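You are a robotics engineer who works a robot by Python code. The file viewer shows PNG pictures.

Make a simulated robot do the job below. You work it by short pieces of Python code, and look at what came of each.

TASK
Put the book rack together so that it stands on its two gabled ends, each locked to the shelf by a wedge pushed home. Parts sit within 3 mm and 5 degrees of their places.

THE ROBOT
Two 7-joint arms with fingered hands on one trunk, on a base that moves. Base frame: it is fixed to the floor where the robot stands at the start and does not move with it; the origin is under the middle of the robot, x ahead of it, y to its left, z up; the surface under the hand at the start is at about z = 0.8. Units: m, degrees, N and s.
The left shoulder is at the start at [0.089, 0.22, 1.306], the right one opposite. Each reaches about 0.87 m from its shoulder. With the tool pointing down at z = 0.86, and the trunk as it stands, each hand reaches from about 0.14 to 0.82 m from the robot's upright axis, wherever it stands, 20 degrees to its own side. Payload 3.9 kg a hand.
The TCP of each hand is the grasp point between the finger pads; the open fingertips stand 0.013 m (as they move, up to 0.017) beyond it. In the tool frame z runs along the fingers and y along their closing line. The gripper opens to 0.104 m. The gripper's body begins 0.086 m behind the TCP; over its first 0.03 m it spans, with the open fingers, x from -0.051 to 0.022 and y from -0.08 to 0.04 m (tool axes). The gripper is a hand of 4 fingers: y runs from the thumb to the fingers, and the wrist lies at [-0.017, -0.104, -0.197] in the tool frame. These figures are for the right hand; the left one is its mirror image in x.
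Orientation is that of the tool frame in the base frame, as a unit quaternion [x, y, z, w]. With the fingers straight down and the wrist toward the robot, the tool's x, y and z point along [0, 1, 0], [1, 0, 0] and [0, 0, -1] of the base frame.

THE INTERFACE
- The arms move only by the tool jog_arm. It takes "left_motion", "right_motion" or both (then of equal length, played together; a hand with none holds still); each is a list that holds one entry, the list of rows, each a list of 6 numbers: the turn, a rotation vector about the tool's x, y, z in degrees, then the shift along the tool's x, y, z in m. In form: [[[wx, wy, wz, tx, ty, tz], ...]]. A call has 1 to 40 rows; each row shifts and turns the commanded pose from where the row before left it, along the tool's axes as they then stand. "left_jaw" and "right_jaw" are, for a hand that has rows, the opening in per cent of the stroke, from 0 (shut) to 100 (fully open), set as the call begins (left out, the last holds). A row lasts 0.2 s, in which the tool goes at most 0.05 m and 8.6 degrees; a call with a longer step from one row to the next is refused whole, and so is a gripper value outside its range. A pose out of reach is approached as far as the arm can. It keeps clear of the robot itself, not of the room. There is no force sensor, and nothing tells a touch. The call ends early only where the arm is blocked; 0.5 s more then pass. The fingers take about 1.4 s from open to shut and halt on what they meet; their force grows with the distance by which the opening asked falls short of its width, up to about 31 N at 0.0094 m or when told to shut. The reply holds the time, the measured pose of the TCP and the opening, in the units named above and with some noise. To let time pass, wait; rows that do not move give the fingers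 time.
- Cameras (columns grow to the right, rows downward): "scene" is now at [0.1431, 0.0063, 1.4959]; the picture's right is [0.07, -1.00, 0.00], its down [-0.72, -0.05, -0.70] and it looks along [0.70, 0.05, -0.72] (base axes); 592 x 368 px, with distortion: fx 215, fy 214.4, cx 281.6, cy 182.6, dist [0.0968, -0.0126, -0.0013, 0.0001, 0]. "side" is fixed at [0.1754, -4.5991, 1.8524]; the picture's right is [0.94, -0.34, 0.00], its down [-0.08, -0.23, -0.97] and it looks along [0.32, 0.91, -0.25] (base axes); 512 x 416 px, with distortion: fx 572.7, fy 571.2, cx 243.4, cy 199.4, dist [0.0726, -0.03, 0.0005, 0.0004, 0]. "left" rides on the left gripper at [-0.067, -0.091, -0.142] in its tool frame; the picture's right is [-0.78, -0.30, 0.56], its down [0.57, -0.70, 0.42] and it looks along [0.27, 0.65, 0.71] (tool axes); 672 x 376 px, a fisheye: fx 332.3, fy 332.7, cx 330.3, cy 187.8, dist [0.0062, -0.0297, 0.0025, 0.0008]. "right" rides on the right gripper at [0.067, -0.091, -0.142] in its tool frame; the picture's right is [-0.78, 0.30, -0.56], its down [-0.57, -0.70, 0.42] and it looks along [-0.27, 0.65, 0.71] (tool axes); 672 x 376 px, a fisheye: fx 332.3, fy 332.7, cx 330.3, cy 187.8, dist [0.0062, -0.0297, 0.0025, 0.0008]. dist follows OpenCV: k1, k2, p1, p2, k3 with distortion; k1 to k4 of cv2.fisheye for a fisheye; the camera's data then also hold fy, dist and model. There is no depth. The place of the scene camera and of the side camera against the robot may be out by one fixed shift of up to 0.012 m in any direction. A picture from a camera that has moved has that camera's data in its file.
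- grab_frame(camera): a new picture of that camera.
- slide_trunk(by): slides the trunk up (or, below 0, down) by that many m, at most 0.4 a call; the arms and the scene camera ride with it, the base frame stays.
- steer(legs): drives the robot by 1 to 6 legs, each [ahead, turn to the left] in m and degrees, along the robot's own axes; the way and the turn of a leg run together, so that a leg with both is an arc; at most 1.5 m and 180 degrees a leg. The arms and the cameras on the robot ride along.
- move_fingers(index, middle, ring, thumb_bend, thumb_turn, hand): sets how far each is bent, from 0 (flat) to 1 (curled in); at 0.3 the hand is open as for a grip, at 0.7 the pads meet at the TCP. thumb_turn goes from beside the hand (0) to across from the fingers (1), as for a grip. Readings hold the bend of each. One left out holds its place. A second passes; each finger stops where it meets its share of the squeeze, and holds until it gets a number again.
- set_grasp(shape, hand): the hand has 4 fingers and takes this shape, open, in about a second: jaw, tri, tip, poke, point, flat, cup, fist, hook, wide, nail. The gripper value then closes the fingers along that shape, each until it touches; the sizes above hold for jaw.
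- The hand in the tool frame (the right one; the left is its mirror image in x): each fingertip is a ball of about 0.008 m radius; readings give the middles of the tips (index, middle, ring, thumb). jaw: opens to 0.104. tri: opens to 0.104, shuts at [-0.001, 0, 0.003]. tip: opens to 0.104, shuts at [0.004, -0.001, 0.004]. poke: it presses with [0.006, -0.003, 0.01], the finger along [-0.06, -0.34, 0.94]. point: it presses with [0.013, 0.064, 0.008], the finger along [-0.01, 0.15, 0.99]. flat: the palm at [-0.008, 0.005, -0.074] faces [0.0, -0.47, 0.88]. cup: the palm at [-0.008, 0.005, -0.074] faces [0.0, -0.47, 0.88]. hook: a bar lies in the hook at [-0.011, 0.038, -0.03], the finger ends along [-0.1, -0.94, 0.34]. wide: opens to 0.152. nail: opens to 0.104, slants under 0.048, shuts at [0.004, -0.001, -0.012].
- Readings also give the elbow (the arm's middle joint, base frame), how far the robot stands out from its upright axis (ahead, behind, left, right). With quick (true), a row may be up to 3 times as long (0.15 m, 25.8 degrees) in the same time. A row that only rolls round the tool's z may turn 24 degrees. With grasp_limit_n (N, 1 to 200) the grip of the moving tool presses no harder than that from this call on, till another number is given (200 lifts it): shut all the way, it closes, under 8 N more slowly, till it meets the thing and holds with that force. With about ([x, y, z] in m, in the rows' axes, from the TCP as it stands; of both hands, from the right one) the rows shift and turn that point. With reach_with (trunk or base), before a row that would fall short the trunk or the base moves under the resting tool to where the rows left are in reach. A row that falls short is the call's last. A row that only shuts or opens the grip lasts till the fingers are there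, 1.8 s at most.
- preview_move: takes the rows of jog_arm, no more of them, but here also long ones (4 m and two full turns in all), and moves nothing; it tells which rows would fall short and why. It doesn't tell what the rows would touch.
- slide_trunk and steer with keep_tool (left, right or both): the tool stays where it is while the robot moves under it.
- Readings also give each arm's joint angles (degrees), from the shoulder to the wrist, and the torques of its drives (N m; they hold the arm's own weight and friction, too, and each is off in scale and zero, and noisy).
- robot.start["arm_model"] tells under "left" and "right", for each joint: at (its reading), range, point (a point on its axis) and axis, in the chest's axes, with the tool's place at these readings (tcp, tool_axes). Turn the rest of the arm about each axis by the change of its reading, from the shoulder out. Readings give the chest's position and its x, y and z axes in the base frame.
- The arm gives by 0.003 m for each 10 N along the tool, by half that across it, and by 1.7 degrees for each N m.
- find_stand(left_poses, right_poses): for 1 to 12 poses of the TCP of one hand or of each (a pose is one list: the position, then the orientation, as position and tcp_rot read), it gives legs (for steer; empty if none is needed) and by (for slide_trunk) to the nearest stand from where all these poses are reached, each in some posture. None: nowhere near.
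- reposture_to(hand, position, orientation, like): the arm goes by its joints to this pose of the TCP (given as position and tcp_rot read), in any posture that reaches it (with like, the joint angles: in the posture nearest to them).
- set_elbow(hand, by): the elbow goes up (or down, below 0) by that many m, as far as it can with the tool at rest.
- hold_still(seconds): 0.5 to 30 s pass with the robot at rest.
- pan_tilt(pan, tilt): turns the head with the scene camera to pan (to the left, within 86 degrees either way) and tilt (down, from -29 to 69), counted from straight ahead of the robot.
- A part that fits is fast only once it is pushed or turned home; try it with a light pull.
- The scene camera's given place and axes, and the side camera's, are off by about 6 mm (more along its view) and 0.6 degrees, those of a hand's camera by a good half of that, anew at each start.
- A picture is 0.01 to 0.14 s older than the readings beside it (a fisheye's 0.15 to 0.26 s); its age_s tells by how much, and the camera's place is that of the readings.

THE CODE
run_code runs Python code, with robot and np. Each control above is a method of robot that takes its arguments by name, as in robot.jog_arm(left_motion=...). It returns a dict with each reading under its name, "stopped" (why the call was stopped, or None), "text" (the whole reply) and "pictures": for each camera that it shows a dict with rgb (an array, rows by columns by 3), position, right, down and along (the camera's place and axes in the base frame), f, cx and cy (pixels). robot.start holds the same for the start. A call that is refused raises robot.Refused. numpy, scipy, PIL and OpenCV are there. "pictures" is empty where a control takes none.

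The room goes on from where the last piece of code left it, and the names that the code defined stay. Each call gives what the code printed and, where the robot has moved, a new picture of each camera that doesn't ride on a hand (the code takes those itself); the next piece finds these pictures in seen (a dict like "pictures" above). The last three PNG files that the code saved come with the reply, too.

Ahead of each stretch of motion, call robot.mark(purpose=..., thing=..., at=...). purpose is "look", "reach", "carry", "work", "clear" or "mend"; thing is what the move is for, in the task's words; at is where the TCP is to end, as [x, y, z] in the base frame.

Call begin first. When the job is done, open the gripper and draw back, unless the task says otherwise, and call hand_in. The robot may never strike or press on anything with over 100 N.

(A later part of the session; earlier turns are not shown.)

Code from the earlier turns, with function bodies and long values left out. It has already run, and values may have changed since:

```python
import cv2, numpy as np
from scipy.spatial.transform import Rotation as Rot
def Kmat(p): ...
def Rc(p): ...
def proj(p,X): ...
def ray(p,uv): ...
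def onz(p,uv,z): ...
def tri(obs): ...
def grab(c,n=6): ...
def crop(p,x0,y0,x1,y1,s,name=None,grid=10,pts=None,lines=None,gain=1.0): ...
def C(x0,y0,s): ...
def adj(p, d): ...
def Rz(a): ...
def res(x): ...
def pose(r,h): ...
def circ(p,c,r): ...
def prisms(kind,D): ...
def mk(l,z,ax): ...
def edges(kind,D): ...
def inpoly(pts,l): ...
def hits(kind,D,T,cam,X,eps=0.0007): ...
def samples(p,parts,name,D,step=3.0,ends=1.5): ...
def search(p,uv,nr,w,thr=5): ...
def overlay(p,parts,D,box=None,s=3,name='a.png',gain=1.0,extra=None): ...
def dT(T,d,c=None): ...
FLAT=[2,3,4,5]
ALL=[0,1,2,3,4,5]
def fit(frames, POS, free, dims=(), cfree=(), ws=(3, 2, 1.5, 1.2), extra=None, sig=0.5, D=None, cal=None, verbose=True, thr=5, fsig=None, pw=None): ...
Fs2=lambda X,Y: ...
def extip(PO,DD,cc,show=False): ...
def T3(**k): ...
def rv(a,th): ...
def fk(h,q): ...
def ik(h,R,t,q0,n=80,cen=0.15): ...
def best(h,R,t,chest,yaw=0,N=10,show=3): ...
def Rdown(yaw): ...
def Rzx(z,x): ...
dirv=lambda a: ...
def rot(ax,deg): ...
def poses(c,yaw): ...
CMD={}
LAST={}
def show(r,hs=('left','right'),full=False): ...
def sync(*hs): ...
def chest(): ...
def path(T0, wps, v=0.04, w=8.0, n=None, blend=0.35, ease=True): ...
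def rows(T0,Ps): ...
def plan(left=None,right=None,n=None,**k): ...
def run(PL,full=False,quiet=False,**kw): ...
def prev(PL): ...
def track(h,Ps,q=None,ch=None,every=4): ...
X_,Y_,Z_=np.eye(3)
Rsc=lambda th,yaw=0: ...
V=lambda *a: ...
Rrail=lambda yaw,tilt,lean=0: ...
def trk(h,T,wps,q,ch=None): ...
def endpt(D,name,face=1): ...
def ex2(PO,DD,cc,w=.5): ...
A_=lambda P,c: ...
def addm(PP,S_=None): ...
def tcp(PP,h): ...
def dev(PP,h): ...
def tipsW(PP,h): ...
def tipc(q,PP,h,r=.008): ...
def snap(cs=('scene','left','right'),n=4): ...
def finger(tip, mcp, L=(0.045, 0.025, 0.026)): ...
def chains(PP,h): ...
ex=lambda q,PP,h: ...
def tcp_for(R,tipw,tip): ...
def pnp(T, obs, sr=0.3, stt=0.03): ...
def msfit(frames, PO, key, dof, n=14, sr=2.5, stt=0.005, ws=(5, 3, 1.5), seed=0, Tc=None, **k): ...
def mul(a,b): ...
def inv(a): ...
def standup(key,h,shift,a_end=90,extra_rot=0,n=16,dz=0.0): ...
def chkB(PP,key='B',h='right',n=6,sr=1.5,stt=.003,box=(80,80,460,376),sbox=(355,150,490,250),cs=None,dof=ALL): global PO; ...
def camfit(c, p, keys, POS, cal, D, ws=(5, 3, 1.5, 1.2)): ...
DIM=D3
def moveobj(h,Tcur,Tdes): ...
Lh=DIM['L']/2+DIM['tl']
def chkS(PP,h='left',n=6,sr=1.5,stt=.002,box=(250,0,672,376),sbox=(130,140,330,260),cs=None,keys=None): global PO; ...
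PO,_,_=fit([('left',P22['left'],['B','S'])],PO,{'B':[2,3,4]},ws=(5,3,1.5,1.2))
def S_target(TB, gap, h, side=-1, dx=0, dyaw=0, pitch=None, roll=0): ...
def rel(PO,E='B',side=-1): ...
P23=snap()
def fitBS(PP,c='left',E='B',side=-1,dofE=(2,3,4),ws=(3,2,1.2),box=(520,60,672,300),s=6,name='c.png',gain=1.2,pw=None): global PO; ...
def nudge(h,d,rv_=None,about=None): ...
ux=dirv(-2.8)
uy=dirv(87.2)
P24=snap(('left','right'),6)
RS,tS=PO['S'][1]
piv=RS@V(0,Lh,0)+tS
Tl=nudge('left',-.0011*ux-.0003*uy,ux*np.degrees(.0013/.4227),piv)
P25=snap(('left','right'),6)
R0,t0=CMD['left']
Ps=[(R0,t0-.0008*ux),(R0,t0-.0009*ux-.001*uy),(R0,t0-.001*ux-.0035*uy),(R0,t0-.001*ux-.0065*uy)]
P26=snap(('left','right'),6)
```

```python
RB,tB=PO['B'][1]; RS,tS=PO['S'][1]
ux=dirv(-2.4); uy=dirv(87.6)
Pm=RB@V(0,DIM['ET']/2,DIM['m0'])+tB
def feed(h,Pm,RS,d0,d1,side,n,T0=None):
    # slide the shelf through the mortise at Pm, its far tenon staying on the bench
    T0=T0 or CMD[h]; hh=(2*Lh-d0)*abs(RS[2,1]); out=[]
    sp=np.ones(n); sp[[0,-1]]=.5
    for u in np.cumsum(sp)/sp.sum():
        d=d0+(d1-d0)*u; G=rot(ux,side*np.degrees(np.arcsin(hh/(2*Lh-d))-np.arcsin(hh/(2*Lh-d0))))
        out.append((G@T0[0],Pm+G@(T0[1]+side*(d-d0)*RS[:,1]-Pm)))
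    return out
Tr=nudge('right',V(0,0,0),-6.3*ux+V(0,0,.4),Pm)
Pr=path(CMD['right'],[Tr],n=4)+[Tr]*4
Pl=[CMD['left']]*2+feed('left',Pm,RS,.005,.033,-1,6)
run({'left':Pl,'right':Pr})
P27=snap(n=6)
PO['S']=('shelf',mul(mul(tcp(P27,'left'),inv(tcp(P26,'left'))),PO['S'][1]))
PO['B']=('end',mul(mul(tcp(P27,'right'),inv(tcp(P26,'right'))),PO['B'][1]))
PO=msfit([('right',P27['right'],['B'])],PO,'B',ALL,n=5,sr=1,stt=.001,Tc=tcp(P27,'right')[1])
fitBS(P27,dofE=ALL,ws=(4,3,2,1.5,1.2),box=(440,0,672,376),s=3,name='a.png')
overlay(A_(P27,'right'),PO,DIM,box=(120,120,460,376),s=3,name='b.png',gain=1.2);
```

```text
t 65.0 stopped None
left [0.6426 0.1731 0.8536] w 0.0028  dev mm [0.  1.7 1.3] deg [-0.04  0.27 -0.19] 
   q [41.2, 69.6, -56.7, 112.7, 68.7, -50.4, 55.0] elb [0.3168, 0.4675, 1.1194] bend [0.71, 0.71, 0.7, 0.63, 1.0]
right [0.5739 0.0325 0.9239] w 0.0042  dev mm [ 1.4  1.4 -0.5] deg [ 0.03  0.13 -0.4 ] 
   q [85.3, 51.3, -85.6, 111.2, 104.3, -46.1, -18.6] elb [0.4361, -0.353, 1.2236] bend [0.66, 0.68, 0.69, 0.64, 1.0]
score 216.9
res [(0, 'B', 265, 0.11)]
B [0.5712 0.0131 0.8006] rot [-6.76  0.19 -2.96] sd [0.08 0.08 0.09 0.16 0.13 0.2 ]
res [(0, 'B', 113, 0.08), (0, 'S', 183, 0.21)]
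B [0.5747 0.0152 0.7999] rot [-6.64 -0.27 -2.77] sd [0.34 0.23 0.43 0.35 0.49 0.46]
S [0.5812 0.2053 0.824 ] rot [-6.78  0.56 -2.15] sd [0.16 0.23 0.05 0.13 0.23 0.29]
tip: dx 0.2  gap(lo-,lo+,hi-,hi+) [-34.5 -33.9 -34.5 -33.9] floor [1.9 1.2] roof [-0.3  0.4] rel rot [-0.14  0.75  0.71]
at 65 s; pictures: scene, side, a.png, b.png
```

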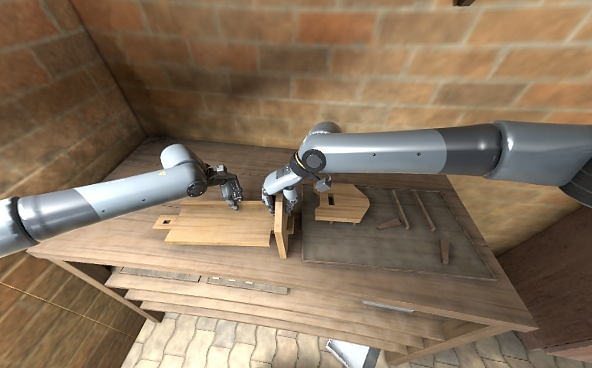

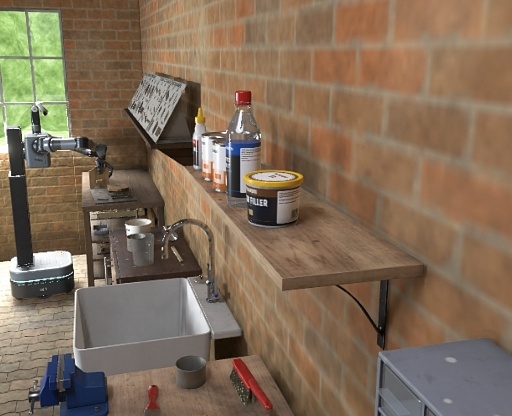

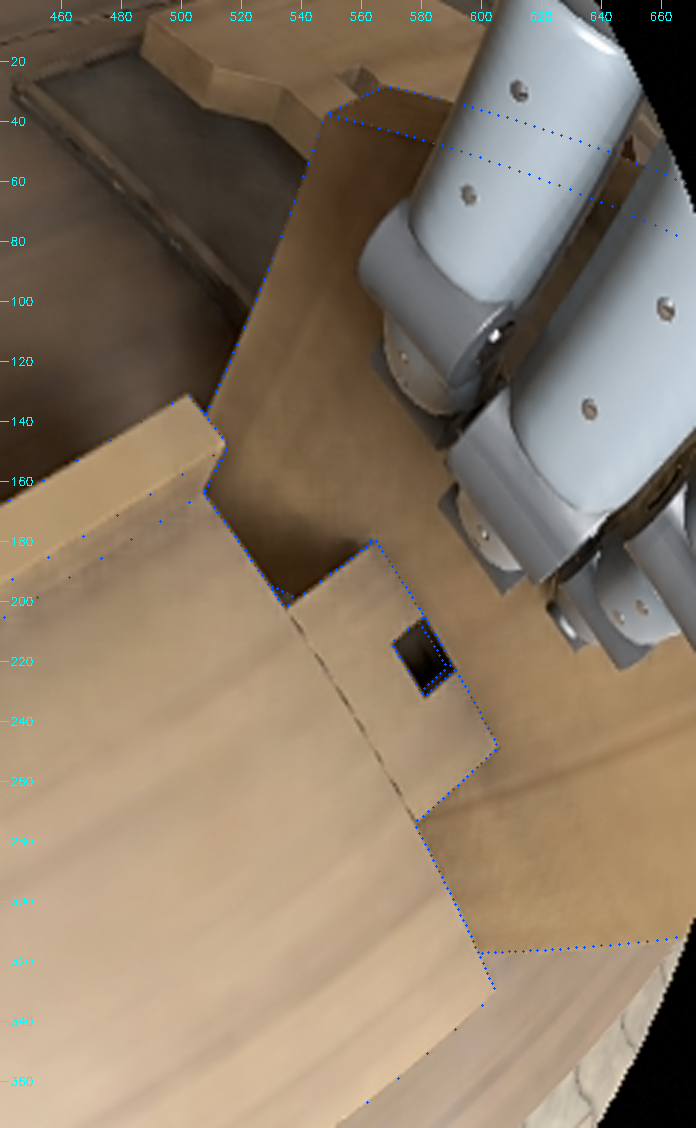

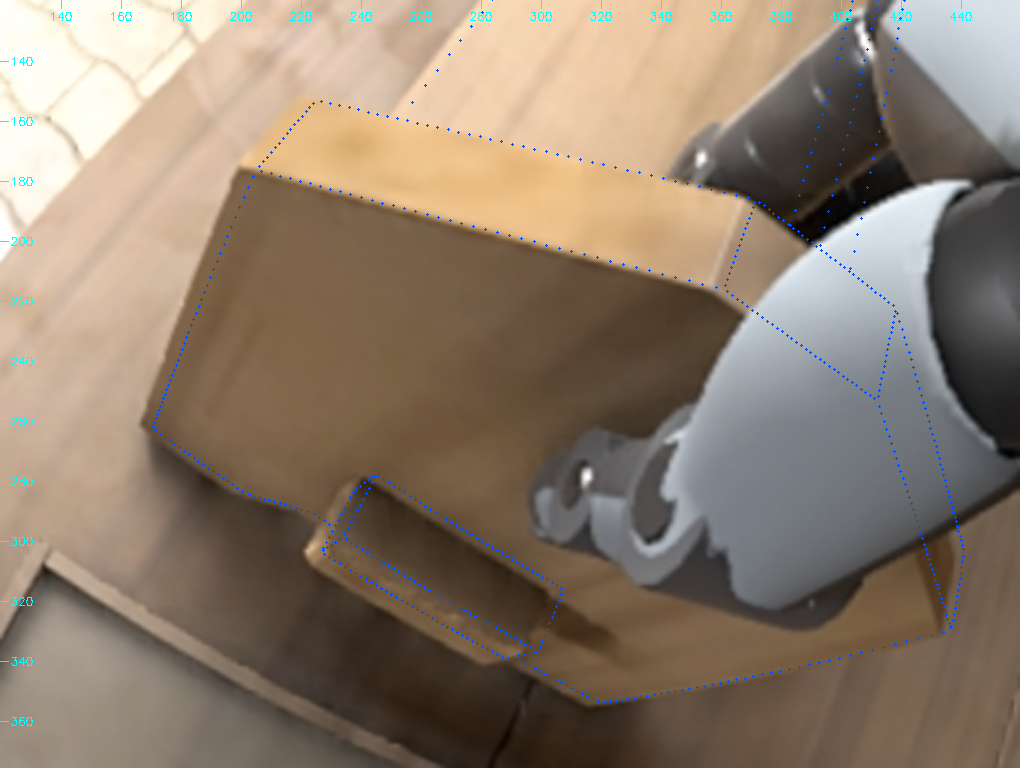

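```python
RB,tB=PO['B'][1]; RS,tS=PO['S'][1]
Pm=RB@V(0,DIM['ET']/2,DIM['m0'])+tB
Pl=feed('left',Pm,RS,.034,.0625,-1,6); Pl=[(R,t-V(0,0,.0004)) for R,t in Pl]
Tr=nudge('right',V(0,0,0),-.6*ux+V(0,0,.5),Pm)
run({'left':Pl,'right':path(CMD['right'],[Tr],n=6)},full=True)
P28=snap(n=6)
PO['S']=('shelf',mul(mul(tcp(P28,'left'),inv(tcp(P27,'left'))),PO['S'][1]))
PO['B']=('end',mul(mul(tcp(P28,'right'),inv(tcp(P27,'right'))),PO['B'][1]))
fitBS(P28,dofE=ALL,ws=(4,3,2,1.5,1.2),box=(440,0,672,376),s=3,name='a.png',pw={'B':(.02,.003)})
POl=dict(PO)
Tb=PO['B'][1]; PO=msfit([('right',P28['right'],['B'])],PO,'B',ALL,n=5,sr=1,stt=.002,Tc=tcp(P28,'right')[1])
PO['S']=('shelf',mul(mul(PO['B'][1],inv(Tb)),PO['S'][1]))
overlay(A_(P28,'right'),PO,DIM,box=(120,120,460,376),s=4,name='b.png',gain=1.2);
```

```text
t 66.6 stopped None
left [0.6418 0.1438 0.8551] w 0.0031  dev mm [0.3 0.6 0.9] deg [0.28 0.2  0.02] 
   q [42.2, 66.4, -57.5, 113.3, 65.0, -52.3, 59.3] elb [0.3284, 0.4584, 1.1132] bend [0.71, 0.71, 0.7, 0.63, 1.0]
   tips [[-0.007, 0.0046, 0.0027], [0.0111, 0.0063, 0.0029], [0.0305, 0.0066, 0.0016], [-0.0005, -0.0176, 0.0033]] 
   tau [15.12, 5.28, 9.45, 4.08, -0.63, 1.04, 0.01]
right [0.5743 0.032  0.9244] w 0.0042  dev mm [ 1.8  0.  -0. ] deg [-0.15  0.15  0.04] 
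   q [85.6, 50.8, -85.5, 110.6, 104.6, -47.2, -19.3] elb [0.4375, -0.3495, 1.2232] bend [0.66, 0.68, 0.69, 0.64, 1.0]
   tips [[0.0082, 0.0113, 0.0052], [-0.0104, 0.0103, 0.0038], [-0.0301, 0.0097, -0.0002], [0.0, -0.017, 0.0027]] 
   tau [16.96, 3.55, 12.1, -0.37, -0.55, 1.15, 0.02]
res [(0, 'B', 91, 0.2), (0, 'S', 91, 0.15)]
B [0.5742 0.0127 0.8001] rot [-7.57  0.06 -2.6 ] sd [0.28 0.29 0.46 0.47 0.55 0.55]
S [0.5816 0.1837 0.8227] rot [-8.16  1.2  -2.76] sd [0.48 0.95 0.08 0.44 1.04 0.7 ]
tip: dx -0.2  gap(lo-,lo+,hi-,hi+) [-53.5 -53.5 -53.3 -53.3] floor [2.8 1.8] roof [-1.2 -0.2] rel rot [-0.59  1.15 -0.01]
score 219.4
res [(0, 'B', 264, 0.13)]
B [0.5704 0.0107 0.8014] rot [-7.94  0.67 -2.  ] sd [0.08 0.09 0.09 0.17 0.13 0.21]
at 67 s; pictures: scene, side, a.png, b.png
```

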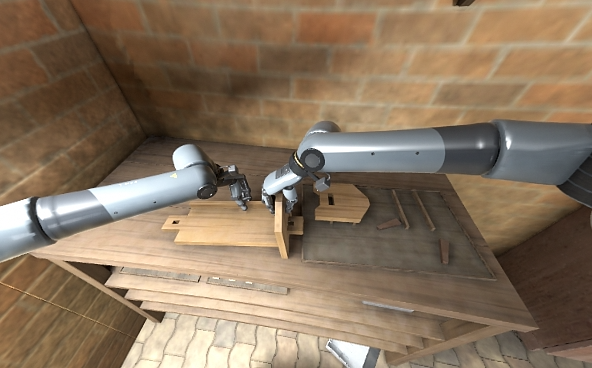

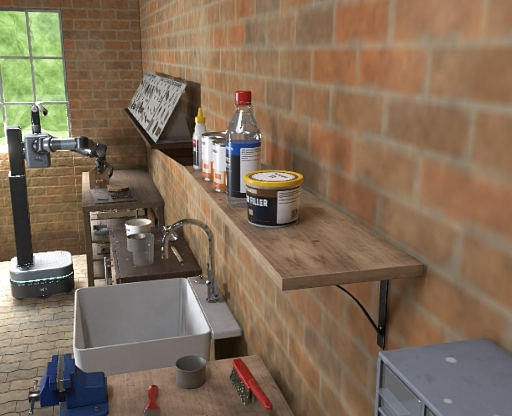

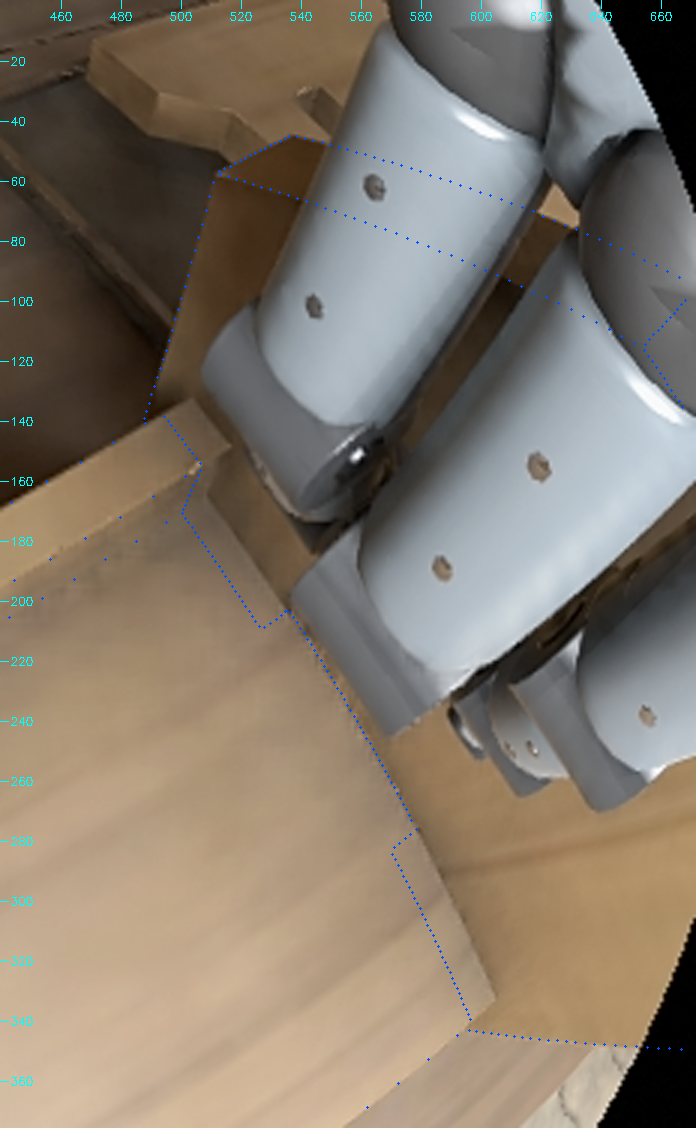

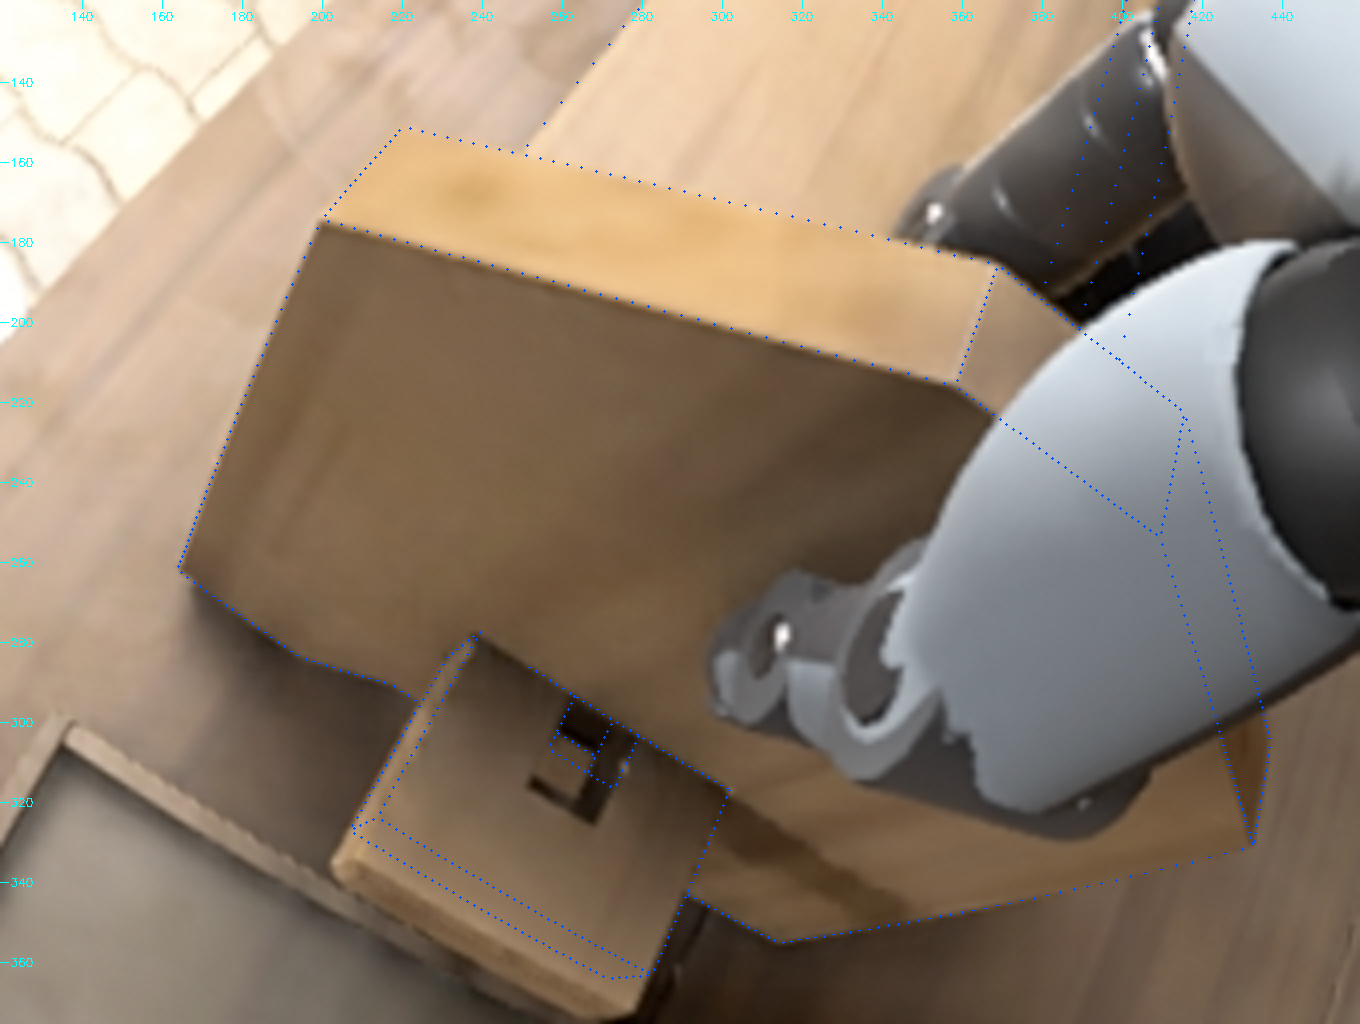

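```python
RB,tB=PO['B'][1]
PO['S']=('shelf',(Rz(np.radians(-2.2))@rot(X_,-7.3),V(0,0,0))); RS=PO['S'][1][0]
PO['S']=('shelf',(RS,RB@V(0,DIM['ET']/2,DIM['m0']+.0005)+tB+RS@V(0,DIM['L']/2,0)))
print(PO['S'][1][1])
B_,c_=chest(); print(c_)
arc=lambda a,th:(Rsc(th),V(.696,-.074-.17*np.cos(np.radians(a))+.009*np.sin(np.radians(a)),.805+.17*np.sin(np.radians(a))+.009*np.cos(np.radians(a))))
for dz in(0,.08,.15):
    print('trunk',dz); ch=(np.eye(3),V(.09,0,1.185+dz))
    q=np.radians(LAST['right_joint angles'])
    q=trk('right',CMD['right'],[(CMD['right'][0],V(.575,.04,1.01)),(Rdown(0),V(.67,-.14,1.03)),(Rsc(49),V(.696,-.235,.90)),(Rsc(49),V(.696,-.22,.848)),arc(24,58),arc(57,29),arc(90,3)],q,ch)
    q=np.radians(LAST['left_joint angles']); print('  left')
    q=trk('left',CMD['left'],[(CMD['left'][0],V(.65,.18,.93)),(Rdown(-90),V(.69,.26,1.03)),(Rdown(-90),V(.696,-.065,1.03)),(Rdown(-90),V(.696,-.065,.93)),(Rdown(-90),V(.696,-.065,1.11)),(Rdown(-90),V(.62,.42,1.0)),(Rdown(-92),V(.59,.40,.93))],q,ch)
```

```text
[0.5772 0.1752 0.826 ]
[0.0915 0.0002 1.1808]
trunk 0
      e0.000 m33 [ 91.  52. -78. 110. 111. -55. -18.] elb [ 0.43 -0.35  1.26] wr [ 0.6  -0.05  1.21]
      e0.000 m17 [ 90.  76. -89. 126.  60. -64.  80.] elb [ 0.36 -0.44  1.27] wr [ 0.57 -0.16  1.23]
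      e0.000 m19 [ 74.  71. -84.  94. 104. -66. 124.] elb [ 0.37 -0.44  1.21] wr [ 0.68 -0.31  1.11]
      e0.000 m47 [ 70.  66. -86.  91. 101. -61. 125.] elb [ 0.38 -0.43  1.19] wr [ 0.68 -0.3   1.06]
      e0.000 m51 [ 69.  70. -80.  90. 111. -62. 116.] elb [ 0.37 -0.44  1.2 ] wr [ 0.68 -0.34  1.08]
      e0.000 m26 [ 89.  59. -89.  99.  94. -82. 146.] elb [ 0.41 -0.38  1.25] wr [ 0.68 -0.16  1.17]
      e0.000 m16 [ 106.   29. -104.   81.  100.  -98.  156.] elb [ 0.46 -0.22  1.29] wr [0.68 0.03 1.18]
  left
      e0.000 m29 [ 45.  74. -51. 115.  78. -56.  53.] elb [0.31 0.47 1.15] wr [0.6  0.28 1.13]
      e0.000 m28 [ 60.  66. -40.  83. 115. -87. -60.] elb [0.37 0.44 1.18] wr [0.71 0.36 1.23]
      e0.000 m29 [ 79.  34. -58.  79. 102. -70. -33.] elb [0.46 0.28 1.18] wr [0.71 0.04 1.23]
      e0.000 m46 [ 72.  31. -63.  77.  98. -62. -37.] elb [0.46 0.28 1.14] wr [0.71 0.04 1.13]
      e0.000 m40 [ 88.  35. -56.  76. 108. -75. -31.] elb [0.46 0.28 1.23] wr [0.71 0.04 1.31]
      e0.000 m26 [ 51.  86. -45.  80. 129. -89. -82.] elb [0.29 0.49 1.21] wr [0.64 0.52 1.2 ]
      e0.000 m28 [ 42.  88. -46.  90. 130. -79. -86.] elb [0.27 0.5  1.2 ] wr [0.61 0.5  1.13]
trunk 0.08
      e0.000 m35 [ 85.  49. -84. 109. 104. -48. -19.] elb [ 0.44 -0.35  1.3 ] wr [ 0.6  -0.05  1.21]
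      e0.000 m20 [ 77.  71. -88. 123.  46. -62.  84.] elb [ 0.37 -0.44  1.3 ] wr [ 0.57 -0.16  1.23]
      e0.000 m22 [ 61.  64. -77.  88.  95. -63. 123.] elb [ 0.37 -0.43  1.24] wr [ 0.68 -0.31  1.11]
      e0.000 m49 [ 58.  58. -79.  83.  93. -59. 123.] elb [ 0.38 -0.41  1.21] wr [ 0.68 -0.3   1.06]
      e0.000 m54 [ 57.  62. -73.  83. 103. -60. 114.] elb [ 0.37 -0.43  1.22] wr [ 0.68 -0.34  1.08]
      e0.000 m25 [ 76.  55. -85.  95.  83. -80. 147.] elb [ 0.42 -0.38  1.27] wr [ 0.68 -0.16  1.17]
      e0.000 m14 [ 92.  26. -98.  78.  87. -98. 158.] elb [ 0.47 -0.23  1.29] wr [0.68 0.03 1.18]
  left
      e0.000 m34 [ 41.  69. -57. 110.  70. -49.  53.] elb [0.32 0.46 1.2 ] wr [0.6  0.28 1.13]
      e0.000 m34 [ 54.  64. -44.  82. 113. -80. -66.] elb [0.36 0.44 1.23] wr [0.71 0.36 1.23]
      e0.000 m36 [ 72.  31. -60.  78.  97. -65. -36.] elb [0.46 0.28 1.22] wr [0.71 0.04 1.23]
      e0.000 m49 [ 66.  26. -65.  71.  95. -57. -43.] elb [0.45 0.27 1.18] wr [0.71 0.04 1.13]
      e0.000 m46 [ 80.  34. -58.  79. 103. -69. -33.] elb [0.46 0.28 1.26] wr [0.71 0.04 1.31]
      e0.000 m32 [ 44.  81. -45.  79. 126. -83. -87.] elb [0.29 0.49 1.26] wr [0.64 0.52 1.2 ]
      e0.000 m34 [ 36.  80. -47.  85. 124. -74. -90.] elb [0.28 0.49 1.24] wr [0.61 0.5  1.13]
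trunk 0.15
      e0.000 m39 [ 80.  45. -89. 105.  98. -42. -20.] elb [ 0.45 -0.34  1.34] wr [ 0.6  -0.05  1.21]
      e0.000 m25 [ 63.  66. -84. 118.  35. -61.  85.] elb [ 0.37 -0.43  1.31] wr [ 0.57 -0.16  1.23]
      e0.000 m27 [ 50.  55. -69.  79.  87. -63. 119.] elb [ 0.37 -0.41  1.25] wr [ 0.68 -0.31  1.11]
      e0.000 m54 [ 49.  48. -71.  70.  85. -59. 117.] elb [ 0.38 -0.39  1.22] wr [ 0.68 -0.3   1.06]
      e0.000 m55 [ 47.  52. -65.  72.  95. -60. 109.] elb [ 0.37 -0.41  1.23] wr [ 0.68 -0.34  1.08]
      e0.000 m27 [ 64.  49. -78.  89.  73. -79. 145.] elb [ 0.42 -0.37  1.28] wr [ 0.68 -0.16  1.17]
      e0.000 m15 [ 79.  21. -92.  70.  74. -99. 157.] elb [ 0.46 -0.23  1.29] wr [0.68 0.03 1.18]
  left
      e0.000 m42 [ 39.  63. -62. 102.  65. -42.  51.] elb [0.32 0.45 1.24] wr [0.6  0.28 1.13]
      e0.000 m41 [ 51.  61. -49.  79. 111. -74. -71.] elb [0.36 0.43 1.28] wr [0.71 0.36 1.23]
      e0.000 m41 [ 68.  28. -63.  74.  95. -60. -41.] elb [0.45 0.27 1.26] wr [0.71 0.04 1.23]
      e0.000 m43 [ 63.  20. -67.  61.  95. -54. -51.] elb [0.44 0.24 1.22] wr [0.71 0.04 1.13]
      e0.000 m44 [ 74.  32. -61.  79.  99. -64. -36.] elb [0.46 0.28 1.3 ] wr [0.71 0.04 1.31]
      e0.000 m36 [ 41.  75. -48.  74. 122. -79. -92.] elb [0.3  0.48 1.3 ] wr [0.64 0.52 1.2 ]
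      e0.000 m38 [ 34.  72. -49.  77. 120. -72. -95.] elb [0.29 0.48 1.27] wr [0.61 0.5  1.13]
at 67 s; pictures: none, as the robot has not moved
```

```python
robot.mark(purpose='clear',thing='shelf and right gabled end',at=[.575,.04,1.0])
r=robot.jog_arm(left_motion=[[[0]*6]],right_motion=[[[0]*6]],left_jaw=40,right_jaw=50); show(r,full=True)
P29=snap(n=4)
Rr,tr=CMD['right']; Rl,tl=CMD['left']
tipm=V(0,.043,.0038); Rs=Rsc(49,-.5)
RA,tA=PO['A'][1]; top=RA@V(0,0,DIM['H'])+tA; print(top)
preA=(Rs,tcp_for(Rs,V(top[0]-.002,top[1]-.02,.845),tipm)); print(preA[1])
wr=[(Rr,tr-Rr[:,2]*.095),(Rdown(0),V(.665,-.14,1.04)),(Rsc(35),V(.694,-.245,.96)),preA]
wl=[(Rl,tl-Rl[:,2]*.06),(Rdown(-40),V(.68,.24,1.0)),(Rdown(-90),V(.69,.29,1.03))]
PL=plan(left=wl,right=wr,v=.035); print(len(PL['left'])); prev(PL)
PO=msfit([('right',P29['right'],['B'])],PO,'B',ALL,n=5,sr=1,stt=.002)
print((tipsW(P29,'right')-PO['B'][1][1])@PO['B'][1][0])
overlay(A_(P29,'right'),PO,DIM,box=(120,120,460,376),s=3,name='b.png',gain=1.2);
crop(P29['left'],250,0,672,376,3,'a.png');
```

```text
t 69.0 stopped None
left [0.6423 0.1451 0.8546] w 0.0416  dev mm [0.8 1.9 0.4] deg [-0.14  0.29 -0.02] 
   q [41.9, 66.5, -57.3, 113.2, 65.4, -51.7, 59.0] elb [0.3264, 0.4573, 1.111] bend [0.55, 0.54, 0.54, 0.55, 1.0]
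   tips [[-0.0094, 0.0273, 0.004], [0.0107, 0.0278, 0.0036], [0.0318, 0.0288, -0.0004], [0.0006, -0.0294, 0.0033]] 
   tau [13.01, 5.96, 8.07, 2.91, -1.14, 0.47, -0.22]
right [0.5743 0.0321 0.923 ] w 0.0519  dev mm [ 1.8  0.1 -1.4] deg [-0.15 -0.08  0.05] 
   q [85.5, 50.6, -85.5, 110.6, 104.4, -47.0, -19.3] elb [0.437, -0.3518, 1.223] bend [0.5, 0.5, 0.5, 0.5, 1.0]
   tips [[0.01, 0.0347, 0.0035], [-0.0109, 0.0339, 0.0046], [-0.0323, 0.034, 0.0001], [-0.0002, -0.0349, 0.0029]] 
   tau [16.02, 4.04, 9.95, -0.64, -0.5, 0.46, 0.04]
[ 0.6948 -0.2489  0.8304]
[ 0.693  -0.2436  0.8799]
31
every row is in reach
left fingertips at the last pose, as now bent (base frame): [[0.682, 0.262, 1.027], [0.702, 0.262, 1.027], [0.723, 0.261, 1.031], [0.691, 0.32, 1.028]]
right fingertips at the last pose, as now bent (base frame): [[0.703, -0.263, 0.852], [0.682, -0.263, 0.852], [0.661, -0.266, 0.854], [0.694, -0.219, 0.904]]
score 209.8
res [(0, 'B', 250, 0.14)]
B [0.5717 0.0104 0.802 ] rot [-8.41  0.19 -2.18] sd [0.08 0.09 0.09 0.17 0.13 0.23]
[[-0.0105  0.0379  0.1239]
 [ 0.0103  0.0382  0.1218]
 [ 0.0319  0.0391  0.1253]
 [ 0.0029 -0.0311  0.1207]]
at 69 s; pictures: scene, side, b.png, a.png
```

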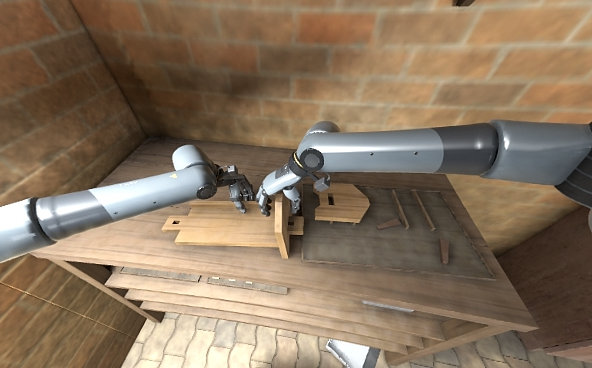

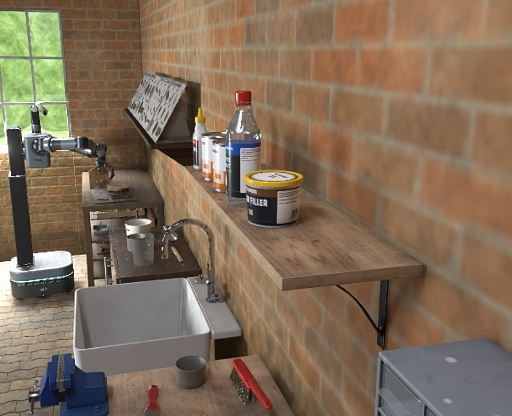

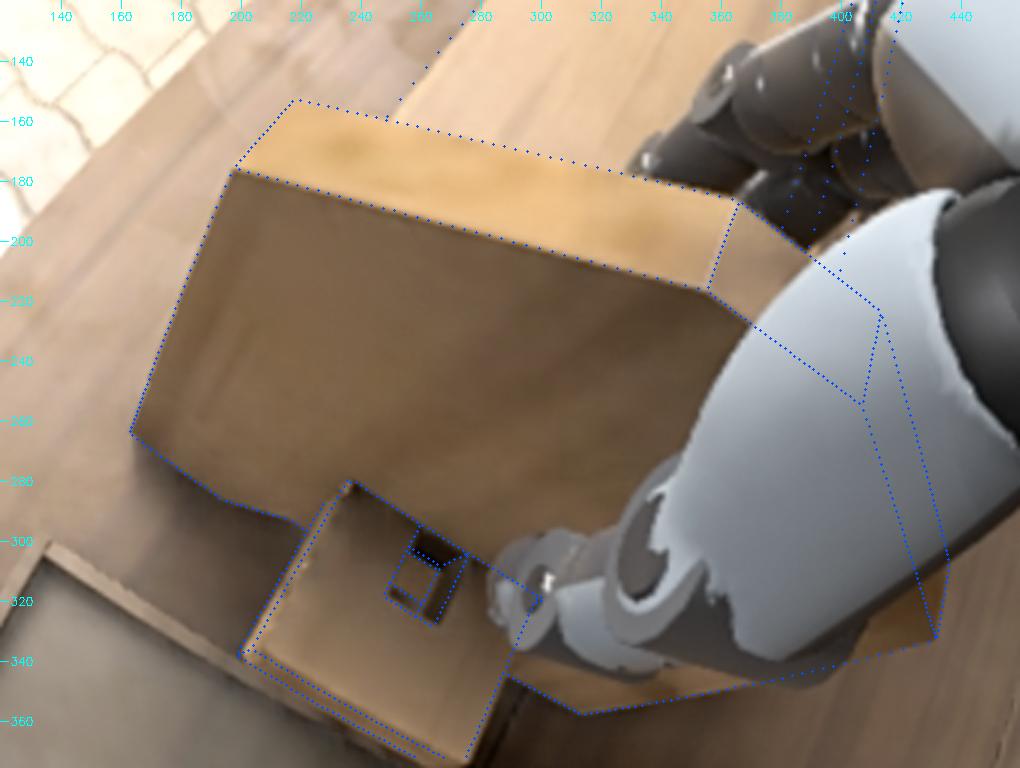

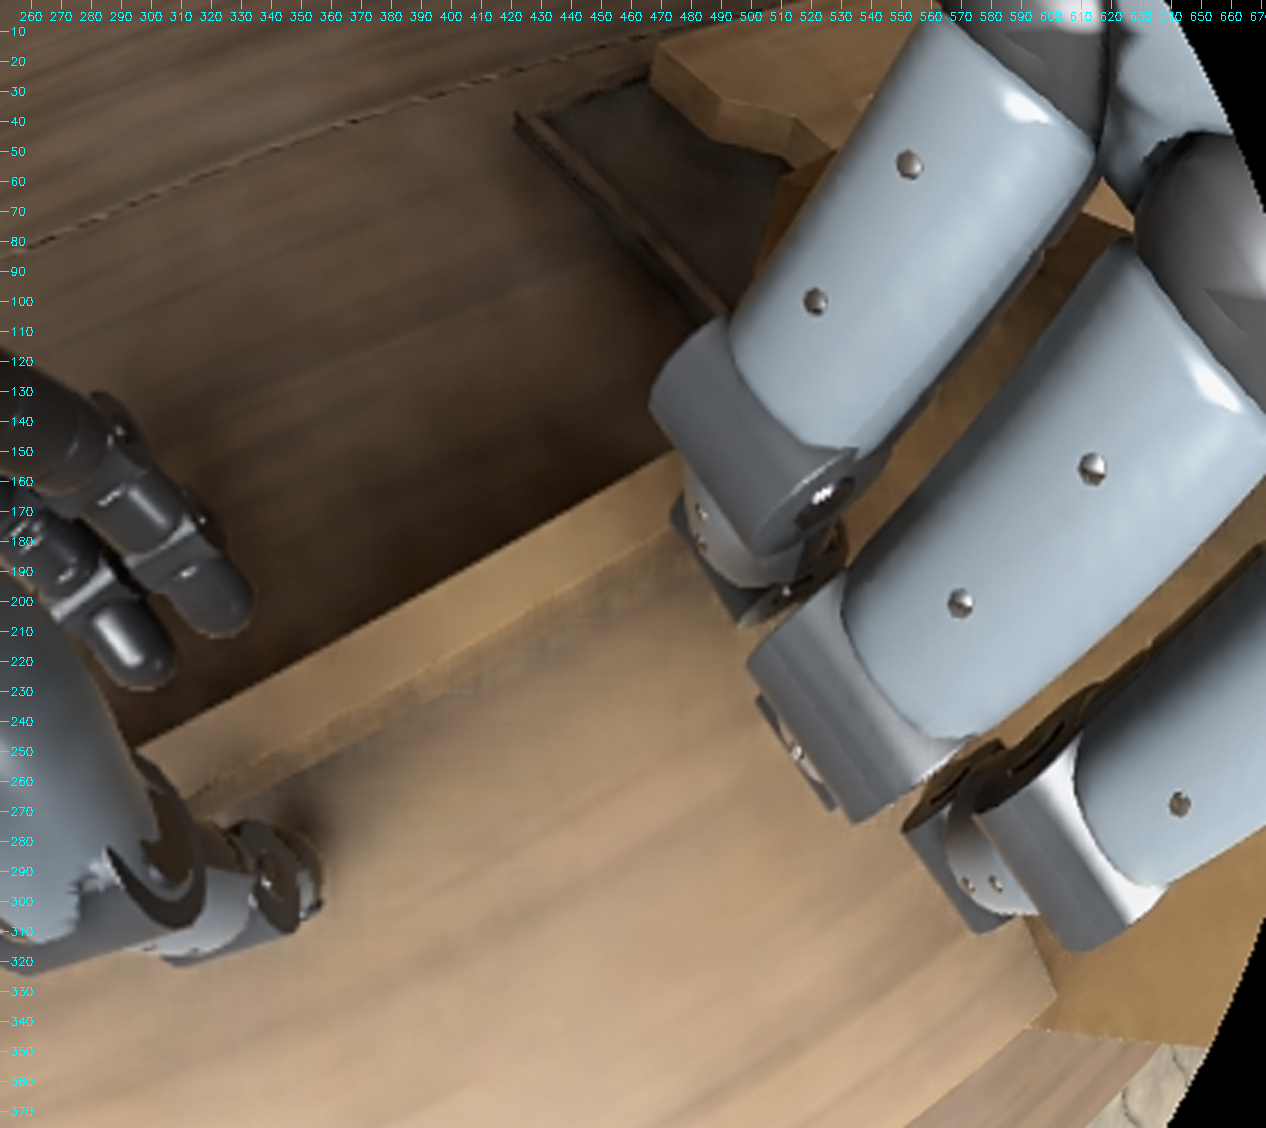

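```python
preA=(Rs,tcp_for(Rs,V(top[0]-.003,top[1]-.017,.838),tipm))
wr=[(Rr,tr-Rr[:,2]*.11),(Rdown(0),V(.665,-.14,1.05)),(Rsc(35),V(.693,-.245,.96)),preA]
wl=[(Rl,tl-Rl[:,2]*.07),(Rdown(-40),V(.68,.25,1.0)),(Rdown(-90),V(.69,.29,1.03))]
Pr=[CMD['right']]*2+path(CMD['right'],wr,v=.035); Pl=path(CMD['left'],wl,v=.035); Pl+= [Pl[-1]]*(len(Pr)-len(Pl))
prev({'left':Pl,'right':Pr})
run({'left':Pl[:14],'right':Pr[:14]},quiet=True)
robot.mark(purpose='reach',thing='left gabled end',at=preA[1].round(3).tolist())
run({'left':Pl[14:],'right':Pr[14:]},right_jaw=67,left_jaw=45,full=True)
P30=snap()
chkB(P30,key='A',n=3,sr=.5,stt=.002,dof=FLAT,sbox=(270,150,420,250),cs=('right',))
crop(P30['left'],0,0,672,376,2,'c.png',grid=0);
```

```text
every row is in reach
left fingertips at the last pose, as now bent (base frame): [[0.682, 0.262, 1.027], [0.702, 0.262, 1.027], [0.723, 0.261, 1.031], [0.691, 0.32, 1.028]]
right fingertips at the last pose, as now bent (base frame): [[0.702, -0.26, 0.844], [0.681, -0.26, 0.844], [0.66, -0.263, 0.847], [0.693, -0.216, 0.897]]
t 76.6 stopped None
left [0.6908 0.289  1.0327] w 0.0461  dev mm [ 0.8 -1.   2.7] deg [0.   0.   0.34] 
   q [59.4, 67.2, -38.8, 79.7, 115.8, -89.9, -63.3] elb [0.3612, 0.4428, 1.1733] bend [0.53, 0.52, 0.52, 0.53, 1.0]
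   tips [[-0.0099, 0.0315, 0.0042], [0.0107, 0.0301, 0.0046], [0.0315, 0.0313, 0.0001], [-0.0002, -0.0319, 0.0034]] 
   tau [15.68, 8.01, 7.35, 1.79, -0.22, 0.19, -0.2]
right [ 0.693  -0.2411  0.8727] w 0.0681  dev mm [ 1.  -0.5 -0.2] deg [ 0.18  0.24 -0.02] 
   q [77.6, 70.6, -91.9, 93.3, 106.9, -61.0, 122.5] elb [0.3714, -0.4333, 1.2176] bend [0.44, 0.43, 0.43, 0.44, 0.99]
   tips [[0.0114, 0.0422, 0.0046], [-0.0113, 0.0416, 0.0039], [-0.033, 0.0427, -0.0001], [-0.0004, -0.0433, 0.0024]] 
   tau [16.32, 6.09, 8.64, -1.05, -0.8, 0.12, 0.05]
right tcp [ 0.6921 -0.242   0.8743] dev [ 0.2 -1.4  1.4] [0.1  0.26 0.04]
score 206.1
res [(0, 'A', 254, 0.11)]
A [ 0.6941 -0.0737  0.8319] rot [90.    0.   -0.36] sd [0.12 0.19 0.13 0.21]
tips world [[ 0.7032 -0.2663  0.8394]
 [ 0.6805 -0.2662  0.8404]
 [ 0.6588 -0.2698  0.8423]
 [ 0.6921 -0.2119  0.9055]] 
tips in end frame [[ 0.0103  0.0075  0.1925]
 [-0.0124  0.0085  0.1926]
 [-0.0341  0.0104  0.1963]
 [-0.0011  0.0736  0.1382]] top [ 0.693  -0.2492  0.8319]
at 77 s; pictures: scene, side, a.png, b.png, c.png
```

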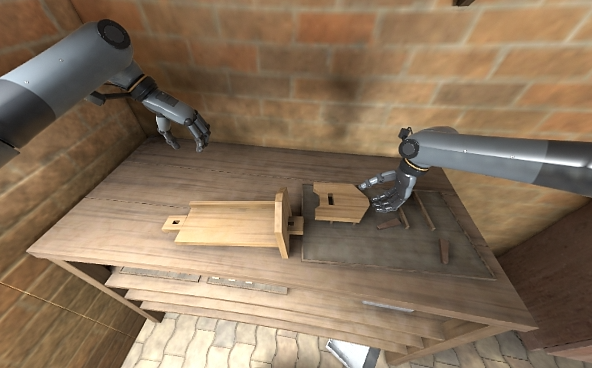

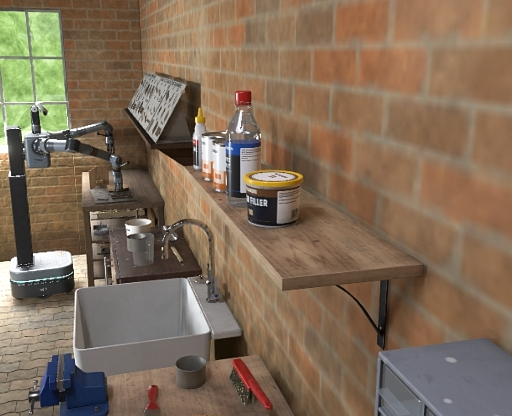

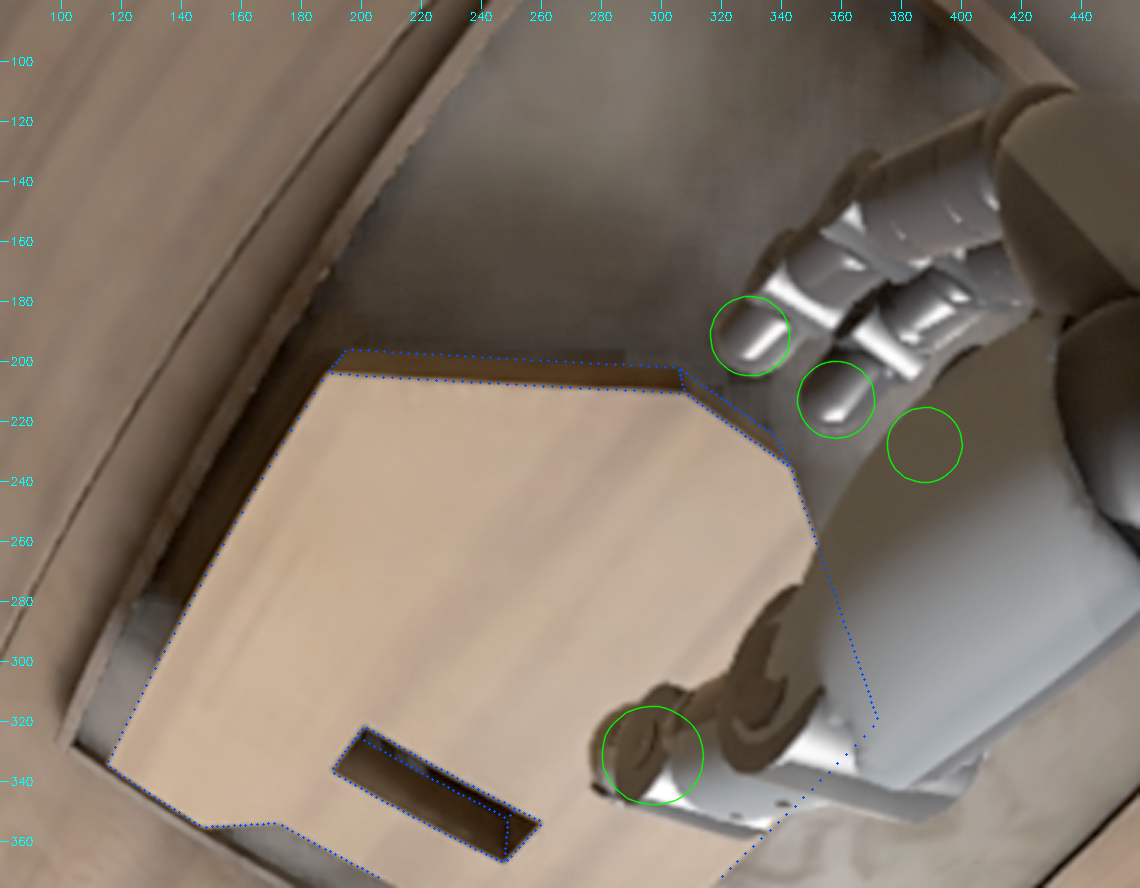

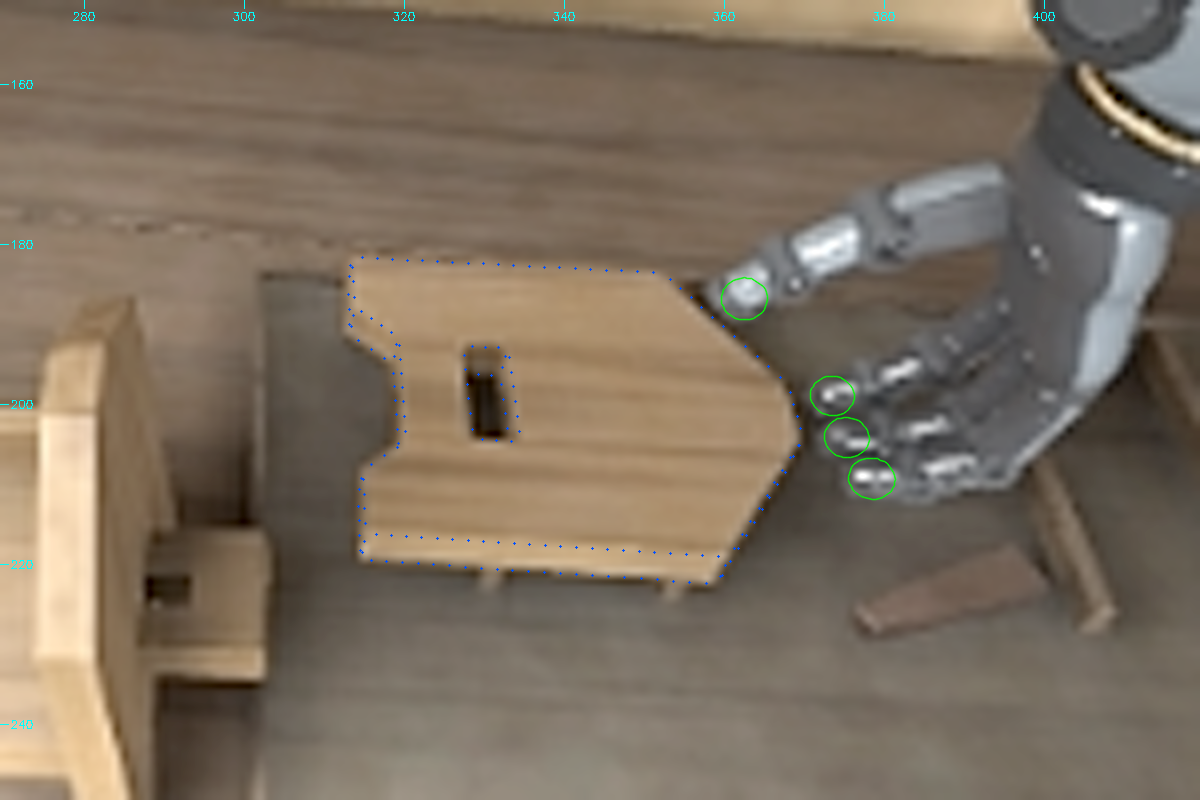

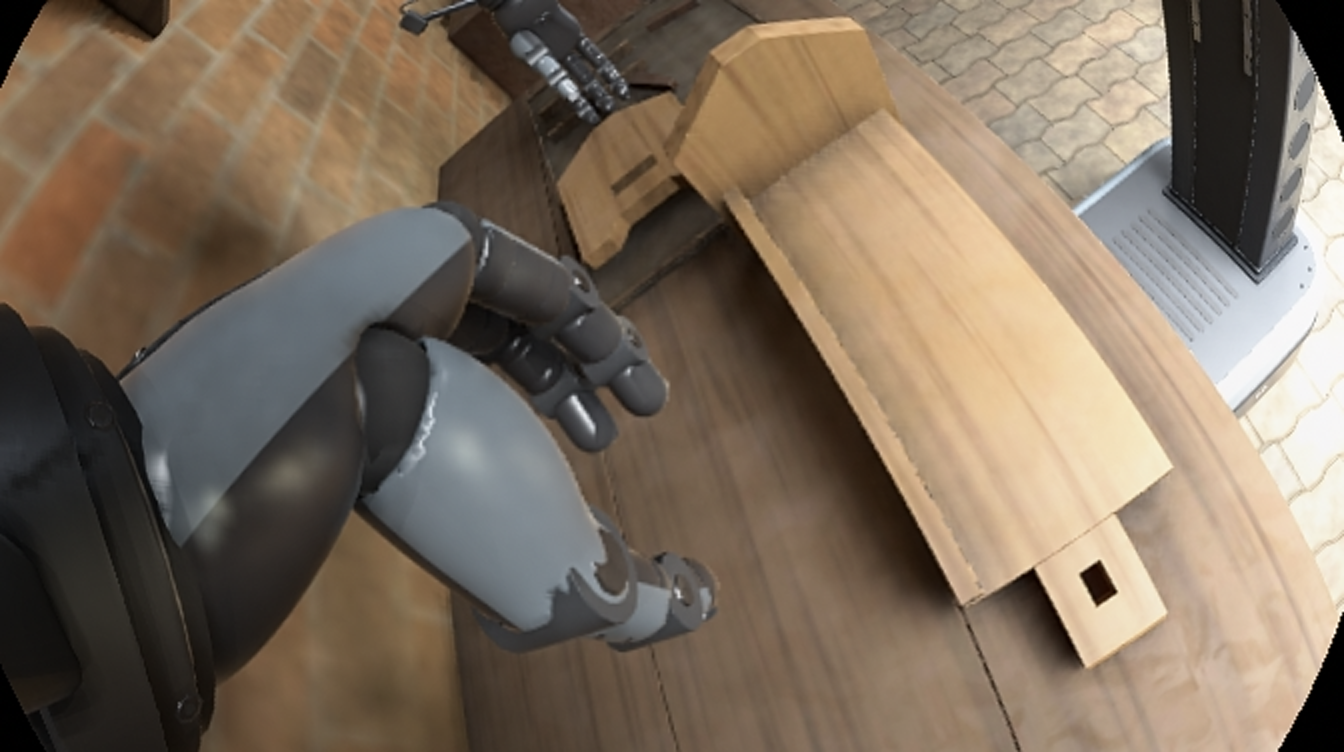

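```python
RA,tA=PO['A'][1]; top=RA@V(0,0,DIM['H'])+tA; tipm=V(0,.042,.004); xa=top[0]-.0015
robot.mark(purpose='reach',thing='left gabled end',at=[.692,-.214,.848])
w=[(Rsc(49,-.4),tcp_for(Rsc(49,-.4),V(xa,top[1]-.0135,.8135),tipm)),(Rsc(49,-.4),tcp_for(Rsc(49,-.4),V(xa,top[1]-.002,.8128),tipm)),(Rsc(50,-.4),tcp_for(Rsc(50,-.4),V(xa,top[1]+.0115,.8128),tipm))]
Ps=path(CMD['right'],w[:1],v=.009)+path(w[0],w[1:],v=.005)
run({'right':Ps},full=True)
P31=snap(('scene','right'))
PO['A']=('end',dT(PO['A'][1],V(np.radians(-1.5),0,0,0,.002,0),V(.69,-.125,.82)))
chkB(P31,key='A',n=8,sr=1.2,stt=.003,sbox=(270,150,420,250))
```

```text
t 79.4 stopped None
right [ 0.6927 -0.2176  0.8492] w 0.0699  dev mm [ 1.  -3.8  1.7] deg [-0.71  0.2  -0.02] 
   q [75.8, 67.0, -92.1, 93.0, 104.4, -58.6, 125.5] elb [0.3829, -0.4266, 1.2053] bend [0.43, 0.43, 0.43, 0.43, 0.99]
   tips [[0.0114, 0.0422, 0.0046], [-0.0113, 0.0416, 0.0039], [-0.033, 0.0427, -0.0001], [-0.0005, -0.0439, 0.0032]] 
   tau [14.22, 3.55, 7.91, 0.39, -0.07, 0.49, 0.03]
right tcp [ 0.6923 -0.2176  0.8495] dev [ 0.6 -3.8  2. ] [-0.76  0.15 -0.01]
score 307.4
res [(0, 'A', 277, 0.12), (1, 'A', 91, 0.26)]
A [ 0.6947 -0.0698  0.8302] rot [89.39  0.01 -0.02] sd [0.19 0.21 0.12 0.18 0.15 0.19]
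tips world [[ 0.7035 -0.2417  0.8145]
 [ 0.6808 -0.2417  0.8155]
 [ 0.659  -0.2453  0.8173]
 [ 0.6921 -0.1865  0.8807]] 
tips in end frame [[ 0.0089 -0.0175  0.1718]
 [-0.0138 -0.0165  0.1718]
 [-0.0356 -0.0147  0.1754]
 [-0.0025  0.0493  0.1172]] top [ 0.6946 -0.2453  0.832 ]
at 79 s; pictures: scene, side, a.png, b.png
```

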